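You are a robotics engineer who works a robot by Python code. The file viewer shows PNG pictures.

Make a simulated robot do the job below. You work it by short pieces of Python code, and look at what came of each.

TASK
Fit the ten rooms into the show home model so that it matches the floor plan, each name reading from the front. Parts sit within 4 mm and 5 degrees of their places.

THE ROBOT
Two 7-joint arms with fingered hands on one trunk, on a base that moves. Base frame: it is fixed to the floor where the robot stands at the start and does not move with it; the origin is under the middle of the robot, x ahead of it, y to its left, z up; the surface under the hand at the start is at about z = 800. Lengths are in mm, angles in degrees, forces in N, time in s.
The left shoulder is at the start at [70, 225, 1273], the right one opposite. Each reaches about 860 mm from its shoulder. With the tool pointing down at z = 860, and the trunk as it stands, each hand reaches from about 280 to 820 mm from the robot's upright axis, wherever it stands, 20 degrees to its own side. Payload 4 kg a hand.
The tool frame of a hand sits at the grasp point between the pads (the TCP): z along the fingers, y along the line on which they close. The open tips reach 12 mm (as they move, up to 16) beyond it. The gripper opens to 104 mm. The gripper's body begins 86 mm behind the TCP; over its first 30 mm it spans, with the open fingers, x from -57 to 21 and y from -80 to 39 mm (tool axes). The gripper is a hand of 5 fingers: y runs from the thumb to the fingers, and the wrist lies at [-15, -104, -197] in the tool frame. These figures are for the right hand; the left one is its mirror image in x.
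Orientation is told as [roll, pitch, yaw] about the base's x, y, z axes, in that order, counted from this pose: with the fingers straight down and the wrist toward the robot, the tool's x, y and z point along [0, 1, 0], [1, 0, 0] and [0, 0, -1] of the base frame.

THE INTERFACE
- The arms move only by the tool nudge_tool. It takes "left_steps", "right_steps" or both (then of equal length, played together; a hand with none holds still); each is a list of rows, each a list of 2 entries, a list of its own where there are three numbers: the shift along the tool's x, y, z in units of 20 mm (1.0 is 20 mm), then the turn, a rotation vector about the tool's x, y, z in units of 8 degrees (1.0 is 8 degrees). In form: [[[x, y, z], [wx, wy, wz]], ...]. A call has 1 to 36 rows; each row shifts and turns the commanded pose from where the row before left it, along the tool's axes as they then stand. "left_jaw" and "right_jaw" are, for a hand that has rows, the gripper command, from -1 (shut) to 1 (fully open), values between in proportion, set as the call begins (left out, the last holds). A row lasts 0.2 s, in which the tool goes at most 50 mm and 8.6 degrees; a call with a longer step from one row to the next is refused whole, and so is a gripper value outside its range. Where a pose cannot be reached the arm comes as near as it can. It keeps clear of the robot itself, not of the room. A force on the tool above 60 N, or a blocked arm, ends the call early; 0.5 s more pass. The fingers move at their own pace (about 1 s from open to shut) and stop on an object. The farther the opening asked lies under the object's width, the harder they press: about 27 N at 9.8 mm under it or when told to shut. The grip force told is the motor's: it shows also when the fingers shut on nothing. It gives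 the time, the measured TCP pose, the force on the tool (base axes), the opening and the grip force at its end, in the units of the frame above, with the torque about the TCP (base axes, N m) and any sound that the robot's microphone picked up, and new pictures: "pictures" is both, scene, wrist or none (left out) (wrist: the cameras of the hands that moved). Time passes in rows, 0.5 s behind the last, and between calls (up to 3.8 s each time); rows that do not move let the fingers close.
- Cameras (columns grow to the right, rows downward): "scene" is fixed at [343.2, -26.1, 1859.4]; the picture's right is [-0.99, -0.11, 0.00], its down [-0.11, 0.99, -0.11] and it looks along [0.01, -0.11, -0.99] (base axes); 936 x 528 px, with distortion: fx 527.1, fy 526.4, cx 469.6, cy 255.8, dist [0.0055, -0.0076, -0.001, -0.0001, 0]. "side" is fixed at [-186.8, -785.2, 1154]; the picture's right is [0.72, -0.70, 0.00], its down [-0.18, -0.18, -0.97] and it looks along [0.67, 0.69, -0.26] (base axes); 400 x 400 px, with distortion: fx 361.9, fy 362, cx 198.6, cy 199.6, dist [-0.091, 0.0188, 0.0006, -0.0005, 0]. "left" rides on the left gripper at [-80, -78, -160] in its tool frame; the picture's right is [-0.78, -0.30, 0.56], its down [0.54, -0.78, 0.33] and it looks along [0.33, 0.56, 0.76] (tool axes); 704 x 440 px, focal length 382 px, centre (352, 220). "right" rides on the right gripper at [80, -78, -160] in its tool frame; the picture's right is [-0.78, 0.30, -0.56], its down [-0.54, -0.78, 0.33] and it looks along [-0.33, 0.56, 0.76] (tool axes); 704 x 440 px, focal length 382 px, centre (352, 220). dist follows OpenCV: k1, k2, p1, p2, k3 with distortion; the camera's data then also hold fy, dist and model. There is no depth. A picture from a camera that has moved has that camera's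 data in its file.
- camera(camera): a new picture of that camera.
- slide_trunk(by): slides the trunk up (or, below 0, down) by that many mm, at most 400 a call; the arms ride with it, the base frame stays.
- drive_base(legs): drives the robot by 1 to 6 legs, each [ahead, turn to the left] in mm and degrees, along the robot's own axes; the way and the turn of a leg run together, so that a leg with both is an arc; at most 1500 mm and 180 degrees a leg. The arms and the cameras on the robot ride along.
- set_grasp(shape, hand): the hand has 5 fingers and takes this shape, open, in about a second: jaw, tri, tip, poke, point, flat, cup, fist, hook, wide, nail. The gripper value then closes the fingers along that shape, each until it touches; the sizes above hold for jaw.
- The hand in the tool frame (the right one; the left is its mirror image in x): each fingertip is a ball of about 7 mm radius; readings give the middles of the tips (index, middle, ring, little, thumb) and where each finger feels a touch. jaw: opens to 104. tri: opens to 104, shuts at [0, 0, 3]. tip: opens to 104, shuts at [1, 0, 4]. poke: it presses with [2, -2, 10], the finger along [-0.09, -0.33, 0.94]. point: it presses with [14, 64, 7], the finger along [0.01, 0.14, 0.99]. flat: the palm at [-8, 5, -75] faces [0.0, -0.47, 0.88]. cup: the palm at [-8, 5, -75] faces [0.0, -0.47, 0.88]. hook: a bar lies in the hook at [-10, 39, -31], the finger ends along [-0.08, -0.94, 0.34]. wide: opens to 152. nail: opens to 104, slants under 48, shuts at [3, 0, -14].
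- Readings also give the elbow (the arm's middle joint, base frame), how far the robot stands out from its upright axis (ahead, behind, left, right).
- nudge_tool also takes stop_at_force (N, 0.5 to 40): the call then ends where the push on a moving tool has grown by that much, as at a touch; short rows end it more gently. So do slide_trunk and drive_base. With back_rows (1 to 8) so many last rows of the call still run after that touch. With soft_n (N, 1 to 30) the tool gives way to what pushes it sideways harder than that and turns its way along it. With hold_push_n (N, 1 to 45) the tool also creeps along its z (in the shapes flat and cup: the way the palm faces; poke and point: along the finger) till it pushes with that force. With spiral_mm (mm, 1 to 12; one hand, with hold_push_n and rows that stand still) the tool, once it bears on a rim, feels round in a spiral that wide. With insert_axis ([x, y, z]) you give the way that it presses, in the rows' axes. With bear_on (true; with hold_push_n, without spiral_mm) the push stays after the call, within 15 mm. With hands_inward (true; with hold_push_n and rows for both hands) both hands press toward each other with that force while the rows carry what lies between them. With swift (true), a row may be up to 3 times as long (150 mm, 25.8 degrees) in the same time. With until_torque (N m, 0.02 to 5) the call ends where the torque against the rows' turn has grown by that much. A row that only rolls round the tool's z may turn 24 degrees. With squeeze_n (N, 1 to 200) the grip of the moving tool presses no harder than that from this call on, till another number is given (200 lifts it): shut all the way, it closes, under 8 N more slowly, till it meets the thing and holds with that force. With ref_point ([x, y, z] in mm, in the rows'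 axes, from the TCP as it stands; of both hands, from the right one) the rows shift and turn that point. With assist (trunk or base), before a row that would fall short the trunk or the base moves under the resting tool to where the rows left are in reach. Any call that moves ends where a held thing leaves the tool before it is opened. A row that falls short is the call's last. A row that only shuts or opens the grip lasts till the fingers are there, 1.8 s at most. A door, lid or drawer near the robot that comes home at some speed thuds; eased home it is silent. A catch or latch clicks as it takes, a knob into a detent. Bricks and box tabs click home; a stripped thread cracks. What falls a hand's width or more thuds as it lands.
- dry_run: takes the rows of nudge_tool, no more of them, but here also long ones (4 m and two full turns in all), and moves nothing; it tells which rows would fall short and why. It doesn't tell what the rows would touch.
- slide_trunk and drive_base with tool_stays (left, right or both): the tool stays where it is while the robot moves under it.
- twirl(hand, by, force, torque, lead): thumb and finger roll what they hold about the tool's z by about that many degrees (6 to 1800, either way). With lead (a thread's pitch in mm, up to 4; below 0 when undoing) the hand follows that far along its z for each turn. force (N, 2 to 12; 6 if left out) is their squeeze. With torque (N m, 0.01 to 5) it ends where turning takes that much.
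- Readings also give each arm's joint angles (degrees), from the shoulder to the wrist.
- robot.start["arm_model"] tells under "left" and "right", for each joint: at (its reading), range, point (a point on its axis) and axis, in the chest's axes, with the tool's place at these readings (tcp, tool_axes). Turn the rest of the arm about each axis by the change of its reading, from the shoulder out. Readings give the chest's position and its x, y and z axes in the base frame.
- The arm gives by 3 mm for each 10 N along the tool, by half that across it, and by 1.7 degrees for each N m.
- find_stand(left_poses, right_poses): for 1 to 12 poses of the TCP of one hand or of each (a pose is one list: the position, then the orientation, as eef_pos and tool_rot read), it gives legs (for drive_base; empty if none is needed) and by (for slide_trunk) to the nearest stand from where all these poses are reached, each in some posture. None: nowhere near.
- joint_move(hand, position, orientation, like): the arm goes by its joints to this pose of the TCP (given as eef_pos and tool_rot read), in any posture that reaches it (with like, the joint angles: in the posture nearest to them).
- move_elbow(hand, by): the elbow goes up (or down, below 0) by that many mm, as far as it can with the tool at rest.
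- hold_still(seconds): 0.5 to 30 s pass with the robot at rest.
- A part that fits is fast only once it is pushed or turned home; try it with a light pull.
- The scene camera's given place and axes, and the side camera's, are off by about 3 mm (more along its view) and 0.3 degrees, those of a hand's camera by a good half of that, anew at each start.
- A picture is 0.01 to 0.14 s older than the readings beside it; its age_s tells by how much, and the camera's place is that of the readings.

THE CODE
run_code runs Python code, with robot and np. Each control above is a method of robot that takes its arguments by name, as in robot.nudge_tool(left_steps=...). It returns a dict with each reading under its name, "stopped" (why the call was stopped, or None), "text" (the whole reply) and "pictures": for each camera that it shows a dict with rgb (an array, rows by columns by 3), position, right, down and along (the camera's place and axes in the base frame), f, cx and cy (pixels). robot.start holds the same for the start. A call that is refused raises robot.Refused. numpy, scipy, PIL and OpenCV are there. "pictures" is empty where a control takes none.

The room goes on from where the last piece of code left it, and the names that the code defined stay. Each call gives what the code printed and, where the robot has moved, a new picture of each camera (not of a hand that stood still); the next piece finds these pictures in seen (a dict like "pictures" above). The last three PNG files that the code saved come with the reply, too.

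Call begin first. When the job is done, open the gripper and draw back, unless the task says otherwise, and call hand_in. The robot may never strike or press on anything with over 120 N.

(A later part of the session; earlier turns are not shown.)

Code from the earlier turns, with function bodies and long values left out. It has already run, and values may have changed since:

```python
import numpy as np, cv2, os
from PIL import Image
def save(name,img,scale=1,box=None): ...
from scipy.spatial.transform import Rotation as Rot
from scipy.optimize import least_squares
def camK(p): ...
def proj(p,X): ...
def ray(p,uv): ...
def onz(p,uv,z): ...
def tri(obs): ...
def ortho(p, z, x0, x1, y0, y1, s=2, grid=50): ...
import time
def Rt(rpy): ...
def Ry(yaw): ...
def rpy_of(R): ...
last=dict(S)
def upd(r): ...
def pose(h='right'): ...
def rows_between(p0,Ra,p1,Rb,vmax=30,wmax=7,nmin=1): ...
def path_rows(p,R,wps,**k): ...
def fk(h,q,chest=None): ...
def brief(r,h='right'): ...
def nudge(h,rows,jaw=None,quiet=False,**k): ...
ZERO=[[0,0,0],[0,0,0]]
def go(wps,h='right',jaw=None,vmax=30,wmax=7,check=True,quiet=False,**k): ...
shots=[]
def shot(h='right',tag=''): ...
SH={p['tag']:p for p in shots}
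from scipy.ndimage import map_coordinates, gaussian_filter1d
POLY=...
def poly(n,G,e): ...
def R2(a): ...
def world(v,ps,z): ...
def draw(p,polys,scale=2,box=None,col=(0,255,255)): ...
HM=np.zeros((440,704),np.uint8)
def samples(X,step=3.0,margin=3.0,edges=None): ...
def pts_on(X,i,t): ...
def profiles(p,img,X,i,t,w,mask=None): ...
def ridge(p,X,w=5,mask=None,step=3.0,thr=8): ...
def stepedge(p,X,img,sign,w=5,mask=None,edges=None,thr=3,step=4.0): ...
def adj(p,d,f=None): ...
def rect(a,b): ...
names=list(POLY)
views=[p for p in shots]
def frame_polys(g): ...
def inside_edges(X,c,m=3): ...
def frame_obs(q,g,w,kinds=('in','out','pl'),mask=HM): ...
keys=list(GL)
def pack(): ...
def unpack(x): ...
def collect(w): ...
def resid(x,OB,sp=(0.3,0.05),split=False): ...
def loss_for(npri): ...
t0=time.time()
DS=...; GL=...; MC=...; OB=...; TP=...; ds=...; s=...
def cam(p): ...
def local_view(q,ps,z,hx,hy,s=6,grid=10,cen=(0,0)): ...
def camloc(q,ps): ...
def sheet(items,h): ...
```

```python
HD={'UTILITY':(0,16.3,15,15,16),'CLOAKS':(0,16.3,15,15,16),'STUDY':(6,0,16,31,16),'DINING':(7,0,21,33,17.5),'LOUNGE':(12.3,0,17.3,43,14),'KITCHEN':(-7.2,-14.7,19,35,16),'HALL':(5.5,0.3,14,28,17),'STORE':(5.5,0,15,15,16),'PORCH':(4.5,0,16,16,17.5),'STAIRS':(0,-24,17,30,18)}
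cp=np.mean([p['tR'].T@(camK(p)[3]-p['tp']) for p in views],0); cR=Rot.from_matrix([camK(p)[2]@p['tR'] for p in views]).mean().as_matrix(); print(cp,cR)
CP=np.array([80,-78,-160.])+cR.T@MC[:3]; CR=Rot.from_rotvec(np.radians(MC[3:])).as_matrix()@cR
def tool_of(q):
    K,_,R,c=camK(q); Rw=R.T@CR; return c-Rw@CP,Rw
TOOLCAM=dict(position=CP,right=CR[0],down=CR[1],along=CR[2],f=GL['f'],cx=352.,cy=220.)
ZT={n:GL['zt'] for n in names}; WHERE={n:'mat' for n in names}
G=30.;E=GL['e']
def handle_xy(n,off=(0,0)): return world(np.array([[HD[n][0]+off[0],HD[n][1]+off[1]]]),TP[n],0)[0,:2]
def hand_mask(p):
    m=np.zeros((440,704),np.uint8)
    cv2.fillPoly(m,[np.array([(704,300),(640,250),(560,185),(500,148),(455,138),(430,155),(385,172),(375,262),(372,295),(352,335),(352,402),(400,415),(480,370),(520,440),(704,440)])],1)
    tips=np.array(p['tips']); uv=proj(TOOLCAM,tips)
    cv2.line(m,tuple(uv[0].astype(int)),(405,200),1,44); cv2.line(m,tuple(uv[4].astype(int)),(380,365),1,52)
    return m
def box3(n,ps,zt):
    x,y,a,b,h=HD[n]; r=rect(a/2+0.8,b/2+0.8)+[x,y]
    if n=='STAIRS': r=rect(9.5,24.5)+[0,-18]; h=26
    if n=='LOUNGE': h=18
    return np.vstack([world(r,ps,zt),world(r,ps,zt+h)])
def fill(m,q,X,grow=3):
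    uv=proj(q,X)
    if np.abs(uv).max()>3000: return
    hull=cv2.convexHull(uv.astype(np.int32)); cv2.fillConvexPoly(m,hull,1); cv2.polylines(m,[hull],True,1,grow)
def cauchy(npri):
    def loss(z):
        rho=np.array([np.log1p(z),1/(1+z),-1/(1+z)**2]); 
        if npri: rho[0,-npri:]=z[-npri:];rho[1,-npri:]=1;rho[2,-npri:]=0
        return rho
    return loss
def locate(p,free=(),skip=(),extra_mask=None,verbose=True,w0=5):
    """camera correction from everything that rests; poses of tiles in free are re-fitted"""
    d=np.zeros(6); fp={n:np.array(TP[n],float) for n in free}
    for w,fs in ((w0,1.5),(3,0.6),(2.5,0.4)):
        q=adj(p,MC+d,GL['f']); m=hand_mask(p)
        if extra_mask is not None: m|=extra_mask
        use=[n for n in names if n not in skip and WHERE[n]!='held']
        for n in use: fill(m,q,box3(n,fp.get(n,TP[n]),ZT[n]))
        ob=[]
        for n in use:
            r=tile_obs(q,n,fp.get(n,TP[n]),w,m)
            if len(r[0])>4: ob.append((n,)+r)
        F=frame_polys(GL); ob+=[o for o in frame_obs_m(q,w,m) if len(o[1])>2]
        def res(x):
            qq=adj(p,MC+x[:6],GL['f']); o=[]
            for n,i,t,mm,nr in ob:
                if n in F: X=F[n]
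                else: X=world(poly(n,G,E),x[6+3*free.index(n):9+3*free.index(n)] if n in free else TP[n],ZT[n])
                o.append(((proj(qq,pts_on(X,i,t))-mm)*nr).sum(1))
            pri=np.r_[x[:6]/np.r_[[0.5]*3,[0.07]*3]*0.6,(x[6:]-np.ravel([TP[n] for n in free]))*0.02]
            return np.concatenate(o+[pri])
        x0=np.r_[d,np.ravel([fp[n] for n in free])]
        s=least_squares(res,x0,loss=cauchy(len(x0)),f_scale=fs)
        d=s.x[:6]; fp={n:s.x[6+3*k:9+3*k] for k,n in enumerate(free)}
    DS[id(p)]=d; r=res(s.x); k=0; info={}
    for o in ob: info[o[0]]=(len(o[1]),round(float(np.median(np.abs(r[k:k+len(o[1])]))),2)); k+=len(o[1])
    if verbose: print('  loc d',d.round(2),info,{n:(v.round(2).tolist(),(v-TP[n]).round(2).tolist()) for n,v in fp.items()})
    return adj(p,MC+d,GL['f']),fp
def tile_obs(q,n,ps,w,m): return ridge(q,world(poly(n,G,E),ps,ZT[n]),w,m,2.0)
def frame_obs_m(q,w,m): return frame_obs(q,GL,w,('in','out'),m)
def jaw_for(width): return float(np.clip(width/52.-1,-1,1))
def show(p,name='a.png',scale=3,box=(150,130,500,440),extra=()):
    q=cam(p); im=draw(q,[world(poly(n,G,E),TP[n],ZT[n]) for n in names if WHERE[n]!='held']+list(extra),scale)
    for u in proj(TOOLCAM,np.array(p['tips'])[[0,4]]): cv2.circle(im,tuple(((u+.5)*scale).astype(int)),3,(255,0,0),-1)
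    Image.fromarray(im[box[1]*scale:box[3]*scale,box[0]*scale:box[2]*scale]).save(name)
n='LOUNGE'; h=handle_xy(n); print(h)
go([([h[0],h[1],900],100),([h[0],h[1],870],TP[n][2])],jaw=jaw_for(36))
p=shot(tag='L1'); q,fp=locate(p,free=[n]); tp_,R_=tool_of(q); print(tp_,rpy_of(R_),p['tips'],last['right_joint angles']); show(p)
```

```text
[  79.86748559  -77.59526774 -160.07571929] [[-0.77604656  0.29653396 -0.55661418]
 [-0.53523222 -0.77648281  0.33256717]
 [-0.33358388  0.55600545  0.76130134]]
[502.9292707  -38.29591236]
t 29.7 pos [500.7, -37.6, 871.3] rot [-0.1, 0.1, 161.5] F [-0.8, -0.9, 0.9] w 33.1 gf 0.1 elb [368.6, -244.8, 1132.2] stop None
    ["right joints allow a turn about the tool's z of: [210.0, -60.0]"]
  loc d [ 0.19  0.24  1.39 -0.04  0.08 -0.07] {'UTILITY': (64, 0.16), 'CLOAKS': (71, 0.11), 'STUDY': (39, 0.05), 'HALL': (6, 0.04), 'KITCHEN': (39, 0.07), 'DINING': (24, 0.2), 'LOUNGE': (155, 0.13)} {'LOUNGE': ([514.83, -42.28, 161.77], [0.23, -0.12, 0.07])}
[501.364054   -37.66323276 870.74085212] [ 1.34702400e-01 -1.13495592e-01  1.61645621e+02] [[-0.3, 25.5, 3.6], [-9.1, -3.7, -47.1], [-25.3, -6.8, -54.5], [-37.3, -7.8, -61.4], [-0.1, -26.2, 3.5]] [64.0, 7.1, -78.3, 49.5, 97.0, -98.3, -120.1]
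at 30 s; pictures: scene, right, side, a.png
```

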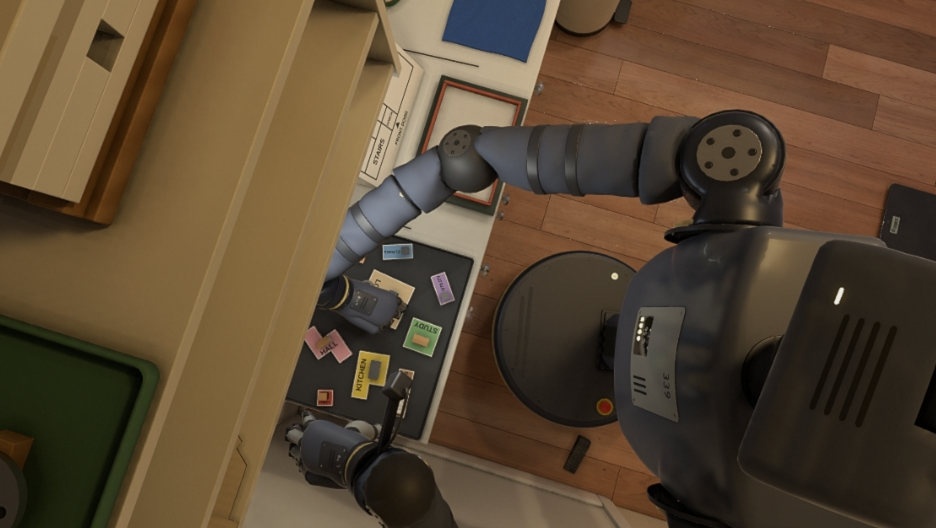

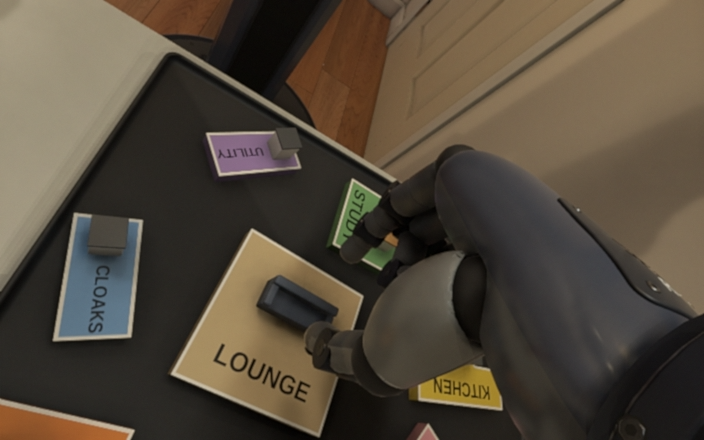

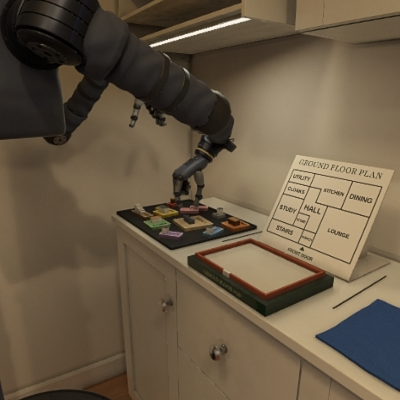

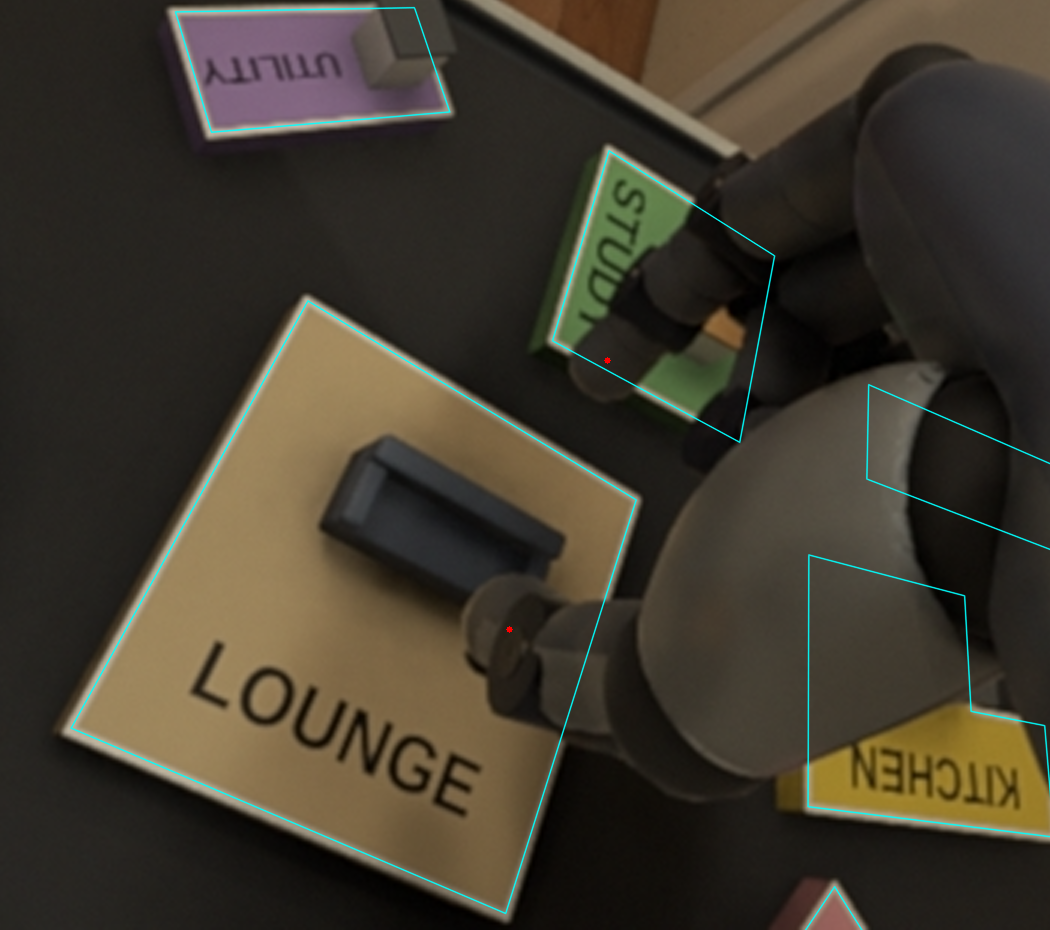

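```python
def ridge(p,X,w=5,mask=None,step=3.0,thr=8,both=False):
    img=p['rgb'].astype(float); img=0.6*img[...,2]+0.4*img[...,1]
    i,t=samples(X,step,2.5); uv,nrm,s,pr,ok=profiles(p,img,X,i,t,w+1,mask)
    k=12
    sc=np.full_like(pr,-99); sc[:,k:-k]=pr[:,k:-k]-np.maximum(pr[:,:-2*k],pr[:,2*k:])
    lm=np.zeros_like(pr,bool); lm[:,1:-1]=(pr[:,1:-1]>=pr[:,:-2])&(pr[:,1:-1]>pr[:,2:])
    sc[~lm]=-99; sc[:,np.abs(s)>w]=-99
    j=np.argmax(np.where(sc>thr,pr+sc-6*np.abs(s),-99),1); r=np.arange(len(j)); ok&=sc[r,j]>thr
    g=np.gradient(pr,axis=1); J=np.arange(len(s))[None]; es=[]
    for sg,sel in ((1,(J<j[:,None])&(J>=j[:,None]-14)),(-1,(J>j[:,None])&(J<=j[:,None]+14))):
        gg=sg*g; jj=np.clip(np.argmax(np.where(sel,gg,-99),1),1,len(s)-2); a,b,c=gg[r,jj-1],gg[r,jj],gg[r,jj+1]
        es.append(s[jj]+0.25*np.clip(0.5*(a-c)/(a-2*b+c-1e-9),-1,1))
    if both: return i[ok],t[ok],(uv+nrm*es[0][:,None])[ok],(uv+nrm*es[1][:,None])[ok]
    m=uv+nrm*((es[0]+es[1])/2)[:,None]
    return i[ok],t[ok],m[ok],nrm[ok]
def rel(d,dyaw=0,h='right',vmax=20,pad=1,dR=None,quiet=False,nmin=1,**k):
    p,R=pose(h); Rb=Rot.from_euler('z',dyaw,degrees=True).as_matrix()@R if dR is None else dR@R
    rows=rows_between(p,R,p+np.array(d,float),Rb,vmax=vmax,wmax=5,nmin=nmin)
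    return nudge(h,rows+[ZERO]*pad,quiet=quiet,**k)
h=handle_xy(n)
rel(np.r_[h,832]-tp_)
p=shot(tag='L2'); q,fp=locate(p); tp_,R_=tool_of(q); print(tp_,rpy_of(R_))
r=rel([h[0]-tp_[0],h[1]-tp_[1],-9],vmax=1,stop_at_force=2.5,pad=0)
print(r['text'])
p=shot(tag='L3'); q,fp=locate(p); tp_,R_=tool_of(q); print(tp_,rpy_of(R_)); show(p)
```

```text
t 30.5 pos [504.0, -37.2, 831.6] rot [0.0, 0.0, 161.4] F [0.7, -0.1, -0.5] w 33.1 gf 0.0 elb [364.1, -224.0, 1120.8] stop None
    ["right joints allow a turn about the tool's z of: [230.0, -50.0]"]
  loc d [-0.92  0.39  0.32  0.01  0.16  0.02] {'UTILITY': (64, 0.31), 'CLOAKS': (72, 0.76), 'STUDY': (28, 0.21), 'HALL': (5, 0.34), 'KITCHEN': (20, 0.03), 'DINING': (22, 0.39), 'LOUNGE': (111, 0.34)} {}
[503.15469761 -37.13104523 831.42702742] [ 1.23789145e-01 -6.08350098e-02  1.61581259e+02]
t 32.7 pos [501.8, -39.5, 825.9] rot [0.0, 0.0, 161.4] F [-0.6, 0.0, 0.7] w 33.1 gf 0.0 elb [361.6, -223.1, 1118.6] stop stopped in row 9 (right hand): the force on the tool changed by as much as was asked; the commanded pose now lies on the row's line, as far along as the tool got
    ['right_touch: [[3.2, 27.0, 12.6], -, -, -, -]', "right joints allow a turn about the tool's z of: [230.0, -50.0]", "stopped in row 9 (right hand): the force on the tool changed by as much as was asked; the commanded pose now lies on the row's line, as far along as the tool got"]
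t: 32.7
left_eef_pos: [499.6, 144.0, 1091.3]
left_tool_rot: [0.0, 0.0, 0.2]
left_ft_force: [0.6, 0.3, 0.2]
left_moment: [-0.02, 0.0, 0.01]
left_grip_width: 103.6
left_grasp_force: 0.2
left_shape: jaw
left_fingertips: [[-6.5, 58.2, 3.5], [11.0, 59.7, 4.4], [28.9, 59.7, 0.0], [43.2, 56.6, -18.5], [-0.3, -58.7, 1.8]]
left_joint angles: [45.3, 25.6, -32.8, 124.7, 28.7, -114.7, 45.5]
left_elbow: [295.9, 359.6, 1072.9]
right_eef_pos: [501.8, -39.5, 825.9]
right_tool_rot: [0.0, 0.0, 161.4]
right_ft_force: [-0.6, 0.0, 0.7]
right_moment: [-0.01, 0.02, -0.02]
right_grip_width: 33.1
right_grasp_force: 0.0
right_shape: tip
right_fingertips: [[-0.3, 25.5, 3.6], [-9.1, -3.7, -47.1], [-25.3, -6.8, -54.5], [-37.3, -7.8, -61.4], [-0.1, -26.2, 3.5]]
right_touch: [[3.2, 27.0, 12.6], -, -, -, -]
right_joint angles: [61.2, 3.0, -78.9, 39.7, 94.4, -95.8, -126.8]
right_elbow: [361.6, -223.1, 1118.6]
right joints allow a turn about the tool's z of: [230.0, -50.0]
trunk travel left (down, up): [-770.0, 170.0]
robot x, y, heading: [2.0, 3.0, -0.1]
stands out: [669.0, 270.0, 433.0, 308.0]
chest position: [0.4, 0.4, 1273.9]
chest axes: [[1.0, 0.0, 0.0], [0.0, 1.0, -0.0001], [0.0, 0.0001, 1.0]]
stopped in row 9 (right hand): the force on the tool changed by as much as was asked; the commanded pose now lies on the row's line, as far along as the tool got
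  loc d [0.11 0.23 0.84 0.01 0.12 0.1 ] {'UTILITY': (64, 0.27), 'CLOAKS': (72, 0.39), 'STUDY': (25, 0.12), 'KITCHEN': (18, 0.22), 'DINING': (19, 1.39), 'LOUNGE': (107, 0.24)} {}
[502.09882586 -38.07822978 826.57585003] [ 1.46196160e-01 -2.36500930e-02  1.61485109e+02]
at 33 s; pictures: scene, right, side, a.png
```

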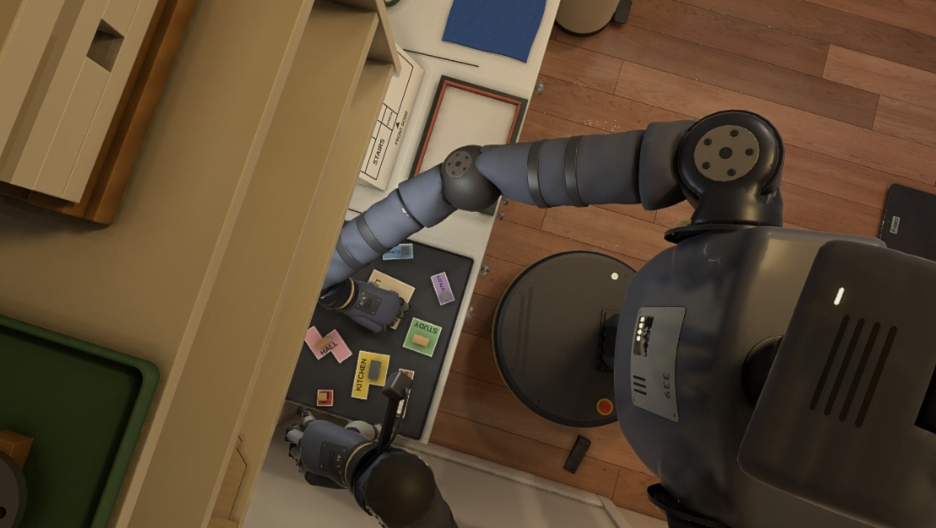

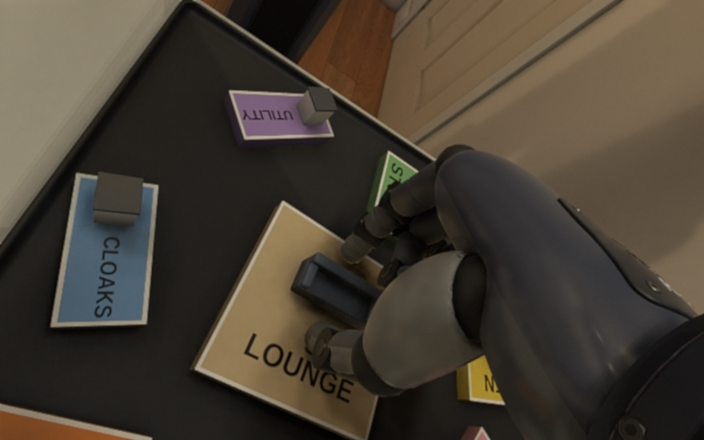

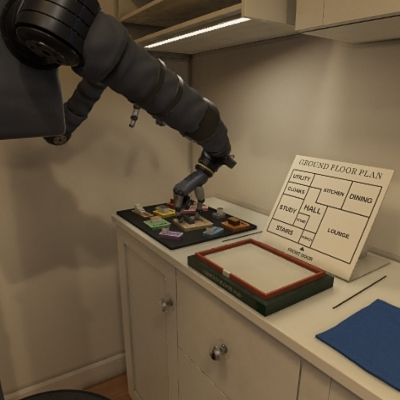

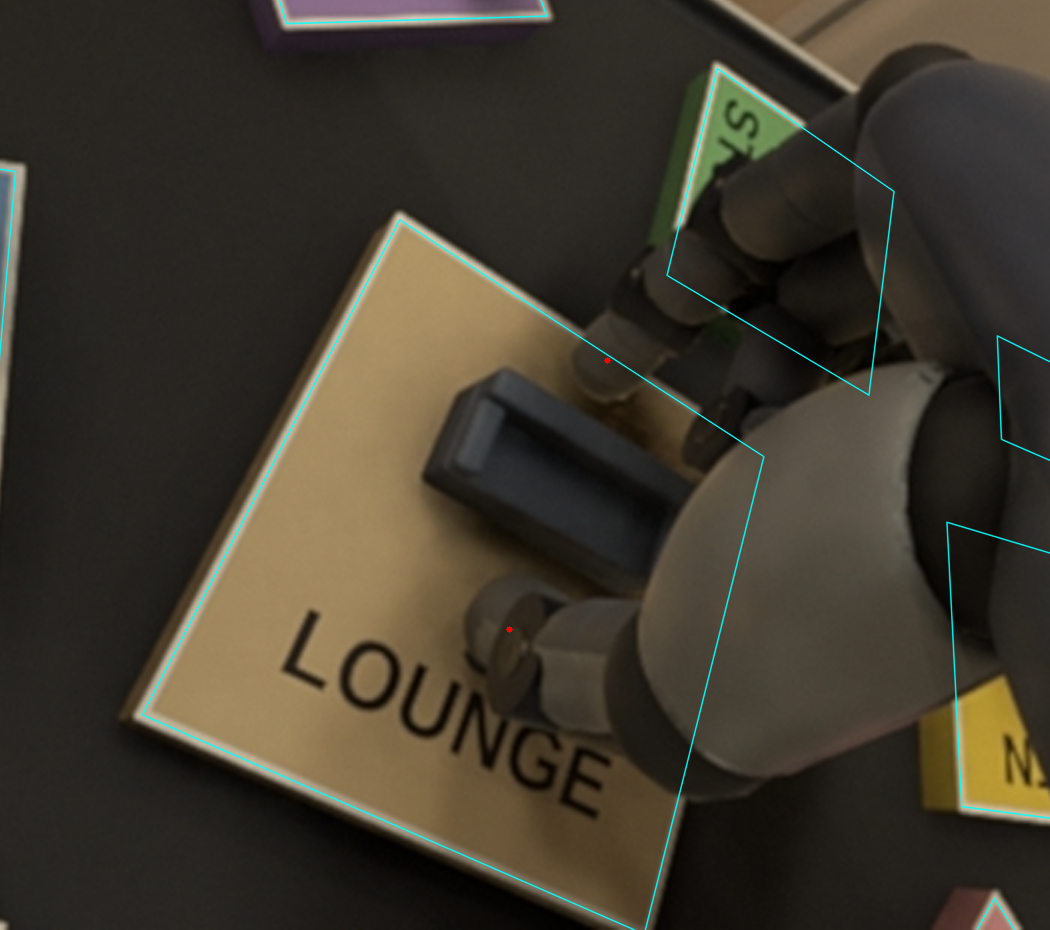

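```python
views=list(shots)
for p in views: DS.setdefault(id(p),np.zeros(6))
def collect(w):
    OB=[]
    for p in views:
        q=adj(p,MC+DS[id(p)],GL['f']); o=[]; m=hand_mask(p)
        for n in names: fill(m,q,box3(n,TP[n],GL['zt']))
        if not p['tag'].startswith('model') or p['tag'] in('model5',):
            for n in names:
                r=ridge(q,world(poly(n,GL['G'],GL['e']),TP[n],GL['zt']),w,m)
                if len(r[0])>4:o.append((n,)+r)
        if p['tag'].startswith('model'): o+=[x for x in frame_obs(q,GL,w,('in','out'),m) if len(x[1])]
        OB.append(o)
    return OB
for w,fs in ((3,0.5),):
    OB=collect(w)
    s=least_squares(resid,pack(),args=(OB,(0.5,0.07)),loss=loss_for(6*len(views)+7),f_scale=fs,max_nfev=15)
    GL,MC,tp,ds=unpack(s.x); TP={n:list(tp[n]) for n in names}; DS={id(p):d for p,d in zip(views,ds)}
    print({k:round(float(v),2) for k,v in GL.items()},MC.round(2))
for p,r,d in zip(views,resid(s.x,OB,split=True),ds): print(p['tag'],len(r),np.median(np.abs(r)).round(2),d.round(2))
print({n:np.round(TP[n],1).tolist() for n in names})
# outer/inner edge insets of the white line
p=shots[-1];q=cam(p);m=hand_mask(p)
for n in names: fill(m,q,box3(n,TP[n],GL['zt']))
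for n in ('CLOAKS','LOUNGE'):
    X=world(poly(n,GL['G'],GL['e']),TP[n],GL['zt']); i,t,mo,mi=ridge(q,X,3,m,2,both=True)
    for e in set(i):
        d=X[(e+1)%4]-X[e]; nn=np.array([-d[1],d[0],0])/np.linalg.norm(d)
        print(n,e,[round(float(np.median((onz(q,u[i==e],GL['zt'])-X[e])@nn)+GL['e']),2) for u in (mo,mi)])
```

```text
{'G': 30.04, 'e': 1.0, 'zt': 815.97, 'fx': 386.46, 'fy': -372.73, 'fa': -10.62, 'a': 75.14, 'b': 105.04, 'z0': 826.95, 't': 6.23, 'z1': 836.41, 'pt': 15.68, 'zp': 818.9, 'f': 381.71} [ 1.68  0.01  0.89  0.28 -0.    0.03]
model1 243 0.05 [ 0.43  0.29 -0.35  0.03 -0.03  0.04]
model2 226 0.07 [-0.26  0.19 -0.5   0.03  0.06  0.02]
model3 189 0.06 [ 0.15  0.21 -0.7   0.05  0.   -0.  ]
model4 152 0.08 [ 0.23 -0.66  0.04 -0.05 -0.01  0.03]
model5 359 0.05 [ 0.26 -0.52  0.21 -0.09 -0.02 -0.04]
model6 241 0.07 [-0.32 -0.28  0.91 -0.04 -0.    0.01]
model7 244 0.08 [-0.02  0.23  0.    0.07  0.04 -0.02]
mat1 519 0.06 [ 0.41 -0.19  0.13 -0.01 -0.06  0.03]
mat2 447 0.05 [ 0.48  0.77  0.36  0.   -0.08  0.02]
mat3 256 0.03 [-0.29 -0.34 -0.14 -0.03  0.04 -0.05]
mat4 429 0.04 [ 0.33 -0.61 -0.94 -0.01  0.   -0.01]
mat5 308 0.04 [ 0.32  0.65 -1.16  0.05 -0.05  0.06]
mat6 367 0.03 [-0.15 -0.4   0.41 -0.03 -0.02 -0.02]
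L1 270 0.05 [ 0.   -0.2   1.19  0.05 -0.01 -0.07]
L2 215 0.05 [-1.27  0.39  0.11  0.04  0.07 -0.06]
L3 206 0.06 [-0.21  0.47  0.48 -0.02  0.04  0.08]
{'UTILITY': [403.4, -75.6, 25.9], 'CLOAKS': [500.9, -138.9, 98.9], 'STUDY': [432.2, 23.2, 76.5], 'STAIRS': [459.6, 134.2, 173.9], 'PORCH': [605.5, 159.3, -84.5], 'STORE': [626.7, -43.7, -8.0], 'HALL': [616.7, 57.6, -47.9], 'KITCHEN': [523.3, 108.9, -3.1], 'DINING': [589.6, -144.1, 167.5], 'LOUNGE': [514.7, -42.1, 161.7]}
CLOAKS 0 [0.16, 1.86]
CLOAKS 1 [0.2, 1.8]
CLOAKS 2 [0.13, 1.95]
CLOAKS 3 [-0.0, 1.76]
LOUNGE 0 [0.15, 1.86]
LOUNGE 1 [-0.01, 1.83]
LOUNGE 2 [-0.04, 1.98]
LOUNGE 3 [0.15, 1.87]
at 33 s; pictures: none, as the robot has not moved
```

```python
G=GL['G'];E=GL['e'];ZT={n:GL['zt'] for n in names}
CP=np.array([80,-78,-160.])+cR.T@MC[:3]; CR=Rot.from_rotvec(np.radians(MC[3:])).as_matrix()@cR
TOOLCAM=dict(position=CP,right=CR[0],down=CR[1],along=CR[2],f=GL['f'],cx=352.,cy=220.)
HELD={}
def fit_held(p,n,T0,verbose=True,w0=5,prior=(3,1.5),extra_mask=None):
    """T=(t,R): tile top frame in the tool frame"""
    t0,Ra=T0; x=np.zeros(6); q=dict(TOOLCAM,rgb=p['rgb'])
    v=np.c_[poly(n,G,E),np.zeros(len(POLY[n]))]
    def TT(x): return t0+Ra@x[:3],Ra@Rot.from_rotvec(np.radians(x[3:])).as_matrix()
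    for w,fs in ((w0,1.5),(3,0.6),(2.5,0.3)):
        t_,R_=TT(x); m=hand_mask(p); fill(m,q,box3(n,[0,0,0],0)@R_.T+t_)
        if extra_mask is not None: m|=extra_mask
        i,t,mm,nr=ridge(q,v@R_.T+t_,w,m,1.5)
        def res(x):
            t_,R_=TT(x); return np.r_[((proj(q,pts_on(v@R_.T+t_,i,t))-mm)*nr).sum(1),x/np.r_[3,3,prior[0],prior[1],prior[1],3]*0.4]
        s=least_squares(res,x,loss=cauchy(6),f_scale=fs); x=s.x
    if verbose: print('  held change',x.round(2),'pts/edge',np.bincount(i).tolist(),'res',np.median(np.abs(res(x)[:-6])).round(2))
    return TT(x)
def Rz(a): return Rot.from_euler('z',a,degrees=True).as_matrix()
def tile_in_tool(q,n):
    tp_,R_=tool_of(q); return R_.T@(np.r_[TP[n][:2],ZT[n]]-tp_),R_.T@Rz(TP[n][2])
def tile_world(q,T):
    tp_,R_=tool_of(q); return tp_+R_@T[0],R_@T[1]
def eul(R): return Rot.from_matrix(R).as_euler('xyz',degrees=True)
def held_poly(q,n,T):
    t_,R_=tile_world(q,T); return np.c_[poly(n,G,E),np.zeros(len(POLY[n]))]@R_.T+t_
n='LOUNGE'; h=handle_xy(n); tp_,R_=tool_of(cam(shots[-1]))
rel(np.r_[h,827.6]-tp_)
r=nudge('right',[ZERO]*3,jaw=-1,squeeze_n=15)
p=shot(tag='L4'); q,fp=locate(p,free=[n]); TP[n]=list(fp[n]); T=tile_in_tool(q,n); print(T[0],p['tips']); show(p,'a.png')
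rel([0,0,25],vmax=8); WHERE[n]='held'
p=shot(tag='L5'); q,fp=locate(p); T=fit_held(p,n,T); t_,R_=tile_world(q,T); print(t_,eul(R_)); show(p,'b.png',extra=[held_poly(q,n,T)])
```

```text
t 33.4 pos [502.9, -39.0, 828.2] rot [0.0, 0.1, 161.4] F [0.1, -0.7, 0.0] w 34.1 gf 0.0 elb [362.1, -222.7, 1118.7] stop None
    ["right joints allow a turn about the tool's z of: [230.0, -50.0]"]
t 35.3 pos [502.7, -38.5, 828.5] rot [0.0, 0.0, 161.4] F [0.1, 0.4, 0.2] w 9.0 gf 15.1 elb [362.1, -222.7, 1118.7] stop None
    ['left_mean force: [0.08, 0.25, 0.1]', 'right_mean force: [0.06, 0.01, 0.27]', 'right_touch: [[10.2, 6.9, 5.2], -, -, -, [2.1, -9.7, 3.5]]', "right joints allow a turn about the tool's z of: [230.0, -50.0]"]
  loc d [-0.36  0.13  0.1  -0.03  0.05 -0.  ] {'UTILITY': (67, 0.06), 'CLOAKS': (75, 0.07), 'STUDY': (25, 0.05), 'KITCHEN': (18, 0.05), 'DINING': (21, 0.08), 'LOUNGE': (5, 0.08)} {'LOUNGE': ([524.13, -53.57, 192.96], [9.44, -11.42, 31.25])}
[  6.84638302 -24.96532402  11.64412722] [[12.3, 9.6, 4.6], [-9.1, -3.1, -55.6], [-24.8, -7.5, -62.1], [-36.5, -8.0, -68.0], [-0.9, -13.2, 1.7]]
t 36.8 pos [503.3, -39.0, 852.9] rot [0.0, 0.0, 161.4] F [-0.6, 0.5, 0.5] w 4.7 gf 15.7 elb [365.2, -237.9, 1122.9] stop None
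    ['right_touch: [[1.0, 1.4, 4.0], -, -, -, [3.2, -5.2, 4.0]]', "right joints allow a turn about the tool's z of: [220.0, -60.0]"]
  loc d [-0.04  0.18  0.65  0.04 -0.02  0.04] {'UTILITY': (67, 0.06), 'CLOAKS': (75, 0.05), 'STUDY': (36, 0.03), 'HALL': (8, 0.05), 'KITCHEN': (30, 0.03), 'DINING': (25, 0.02)} {}
  held change [ 1.36  1.03  1.9  -0.25 -0.26 -4.88] pts/edge [5, 0, 6, 4] res 1.49
[523.53668532 -54.52264892 842.06442437] [  -0.20782741   -0.27940275 -171.92769809]
at 37 s; pictures: scene, right, side, a.png, b.png
```

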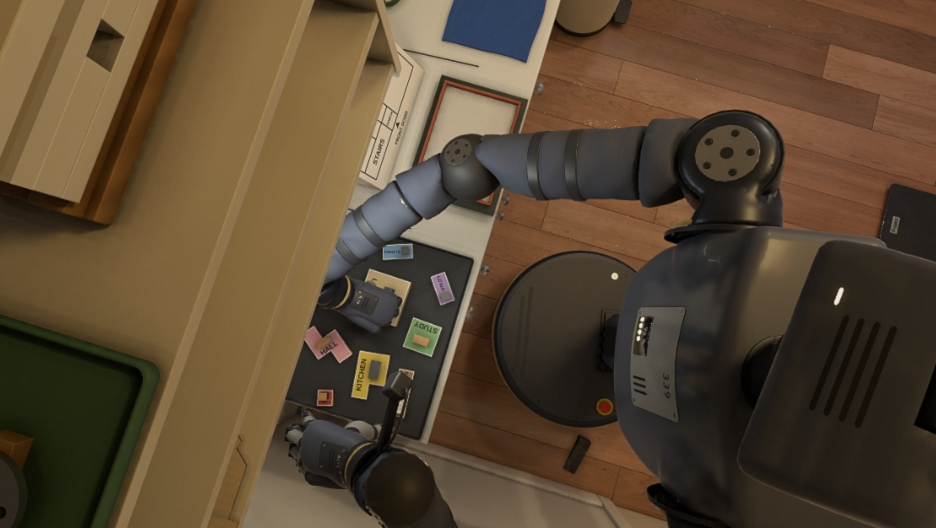

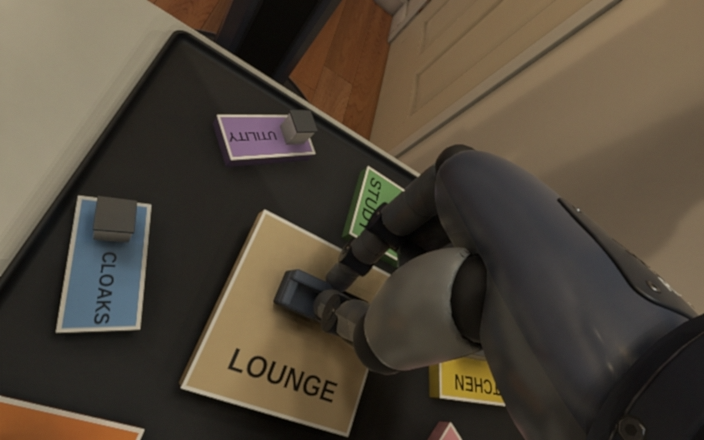

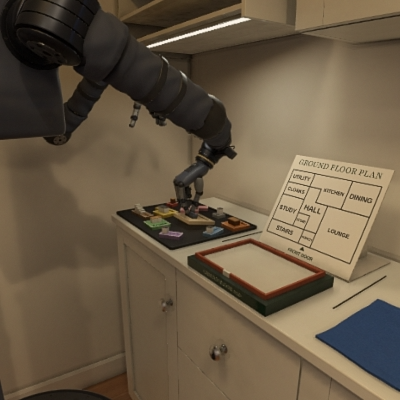

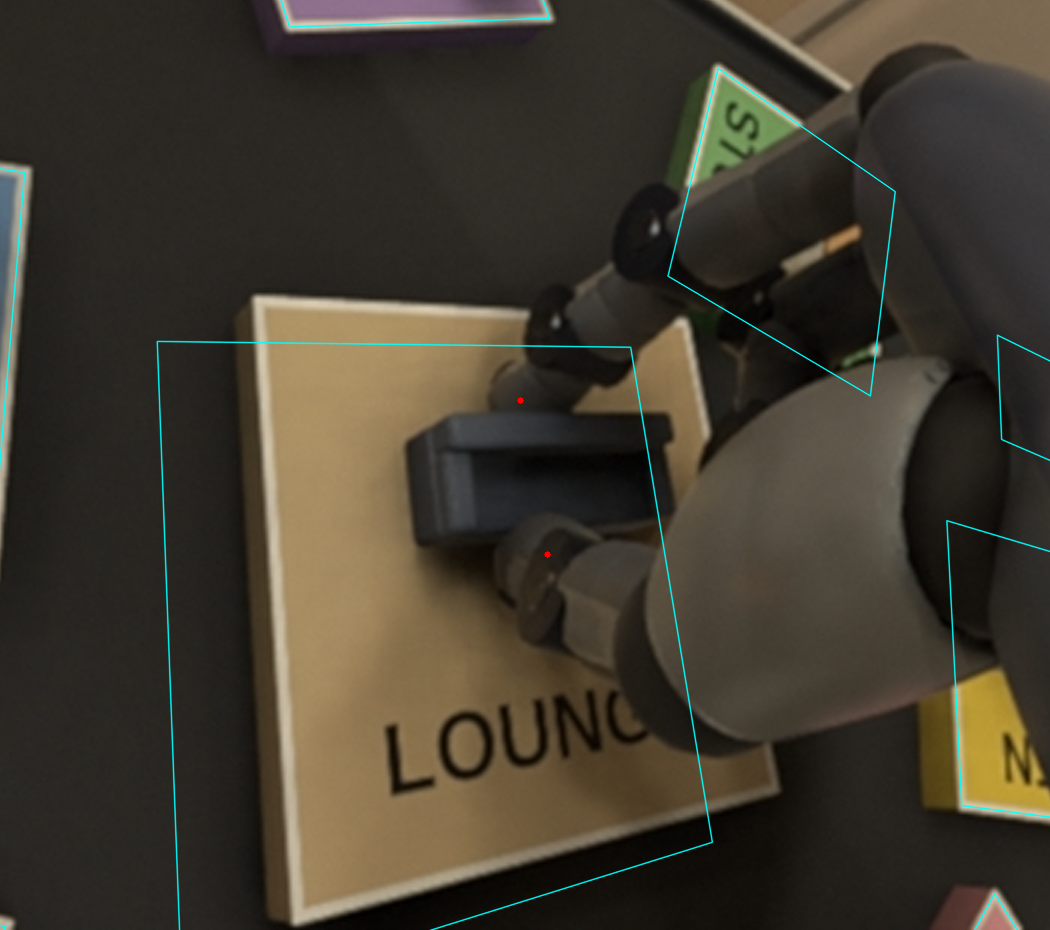

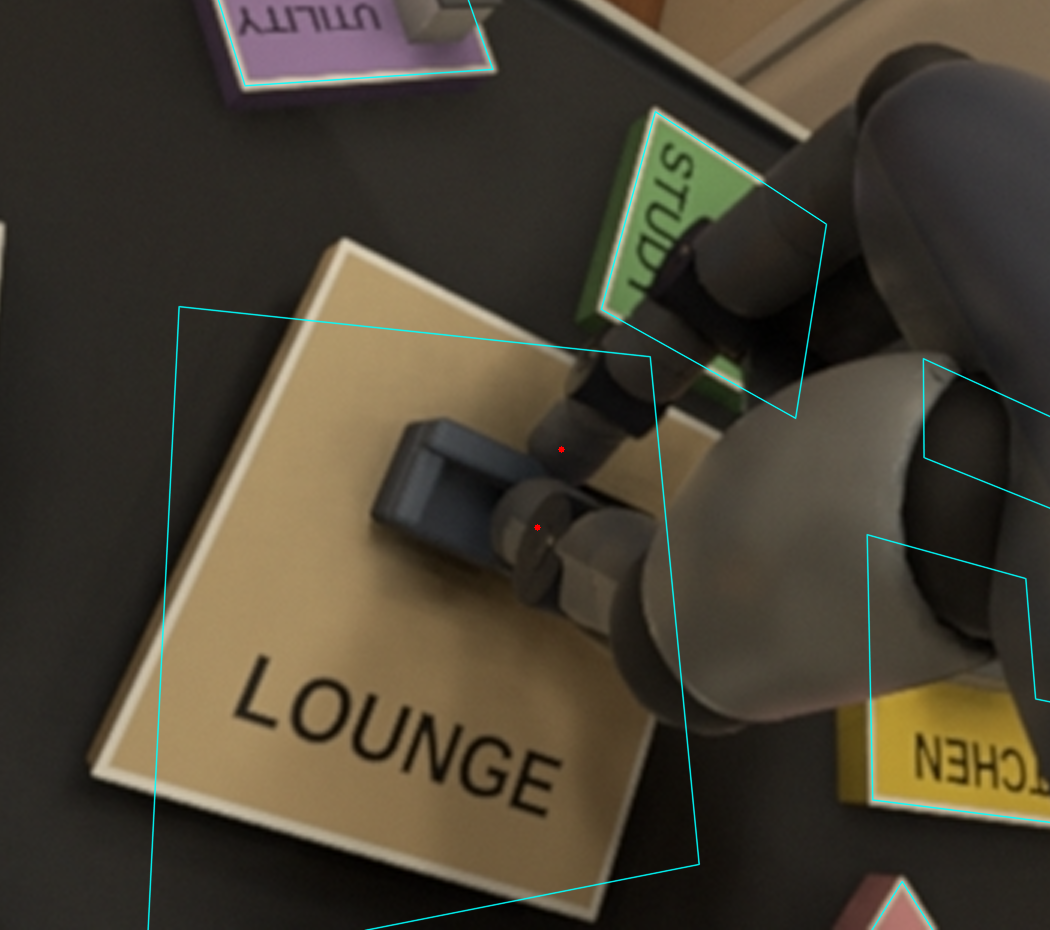

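```python
def init_from(p,n,idx,uvs,T0):
    v=np.c_[poly(n,G,E),np.zeros(len(POLY[n]))][idx]; t0,Ra=T0
    def TT(x): return t0+x[:3],Ra@Rot.from_rotvec(np.radians(x[3:])).as_matrix()
    s=least_squares(lambda x:np.r_[(proj(TOOLCAM,v@TT(x)[1].T+TT(x)[0])-uvs).ravel(),x*0.02],np.zeros(6)); return TT(s.x)
TP['LOUNGE']=[514.7,-42.1,161.7]
p=shots[-1]; q=cam(p); T0=tile_in_tool(cam(shots[-2]),'LOUNGE')
uv=np.array([(98,772),(594,914),(345,243)])/3+[150,130]
T=init_from(p,n,[0,1,3],uv,T0); T=fit_held(p,n,T,prior=(10,10)); t_,R_=tile_world(q,T); print(t_,eul(R_),held_poly(q,n,T)); show(p,'b.png',extra=[held_poly(q,n,T)])
p=shots[-2]; q=cam(p)
uv=np.array([(298,918),(775,790),(258,301),(682,322)])/3+[150,130]
T1=init_from(p,n,[0,1,3,2],uv,T0); T1=fit_held(p,n,T1,prior=(10,10)); t_,R_=tile_world(q,T1); print(t_,eul(R_),held_poly(q,n,T1))
```

```text
held change [ 0.25  0.15 -1.34  1.62  3.35 -0.63] pts/edge [58, 9, 29, 58] res 0.01
[518.18149119 -45.32679056 829.52446385] [ -0.52565832 -11.47958936 167.10042232] [[550.35887523 -97.89858856 820.35882715]
 [570.18863152 -12.03516945 821.15116083]
 [486.00410715   7.24500743 838.69010054]
 [466.17435087 -78.61841168 837.89776686]]
  held change [ 0.24  0.08  0.07 -0.31 -0.29  0.04] pts/edge [38, 0, 32, 58] res 0.03
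[514.60870264 -40.34863858 817.20198926] [   0.73700994    2.10133139 -167.84319763] [[566.9132814  -74.15184056 819.38406638]
 [548.39696937  12.00056339 818.25125987]
 [462.30412387  -6.54543659 815.01991214]
 [480.8204359  -92.69784055 816.15271865]]
at 37 s; pictures: b.png
```

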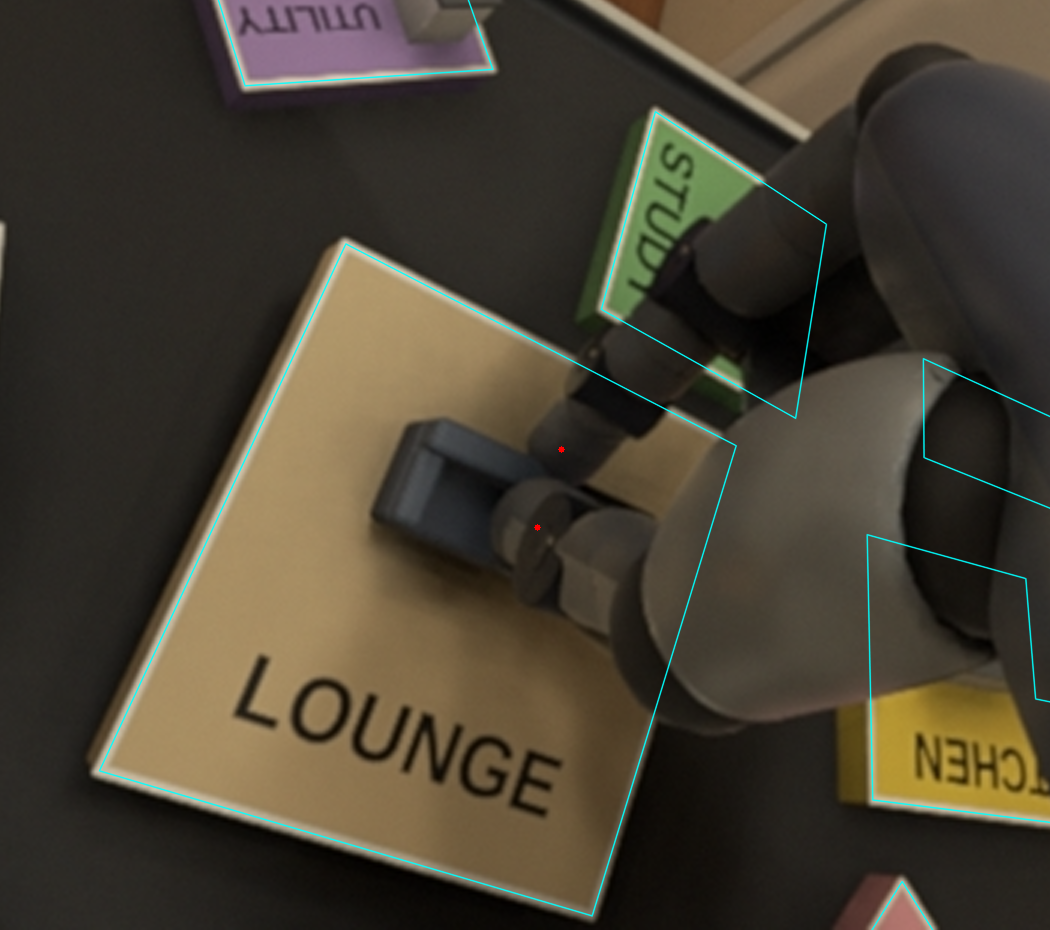

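```python
r=rel([0,0,-6],vmax=2)
r=rel([0,0,-11],vmax=1.5,stop_at_force=3,squeeze_n=5,jaw=-1)
p=shot(tag='L6'); q,fp=locate(p)
T0=(tile_in_tool(q,n)[0]*0+tool_of(q)[1].T@(np.array([516,-45,816])-tool_of(q)[0]),tool_of(q)[1].T@Rz(167))
T=fit_held(p,n,T0,prior=(10,10),w0=12); t_,R_=tile_world(q,T); print(t_,eul(R_)); show(p,'a.png',extra=[held_poly(q,n,T)])
```

```text
t 37.8 pos [502.7, -38.0, 849.7] rot [0.0, 0.1, 161.4] F [0.3, 0.1, -0.6] w 0.2 gf 12.3 elb [365.9, -235.4, 1122.9] stop stopped in row 3 (right hand): the held thing left the tool; the commanded pose is now the measured one
    ["right joints allow a turn about the tool's z of: [220.0, -60.0]", 'stopped in row 3 (right hand): the held thing left the tool; the commanded pose is now the measured one']
t 39.7 pos [504.0, -38.1, 845.6] rot [0.0, 0.1, 161.4] F [-0.1, 0.1, 2.2] w 0.2 gf 4.6 elb [363.7, -231.6, 1124.0] stop stopped in row 7 (right hand): the force on the tool changed by as much as was asked; the commanded pose now lies on the row's line, as far along as the tool got
    ["right joints allow a turn about the tool's z of: [230.0, -60.0]", "stopped in row 7 (right hand): the force on the tool changed by as much as was asked; the commanded pose now lies on the row's line, as far along as the tool got"]
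  loc d [ 0.05 -0.15 -0.47  0.02  0.03 -0.01] {'UTILITY': (67, 0.06), 'CLOAKS': (75, 0.07), 'STUDY': (34, 0.03), 'HALL': (8, 0.04), 'KITCHEN': (26, 0.02), 'DINING': (24, 0.03)} {}
  held change [-2.940e+00  1.280e+00 -1.938e+01 -1.000e-02  8.400e-01 -1.038e+01] pts/edge [0, 0, 31, 58] res 0.02
[518.57770017 -46.90802943 796.62238945] [-8.24249884e-02  8.31184414e-01  1.56621719e+02]
at 40 s; pictures: scene, right, side, a.png
```

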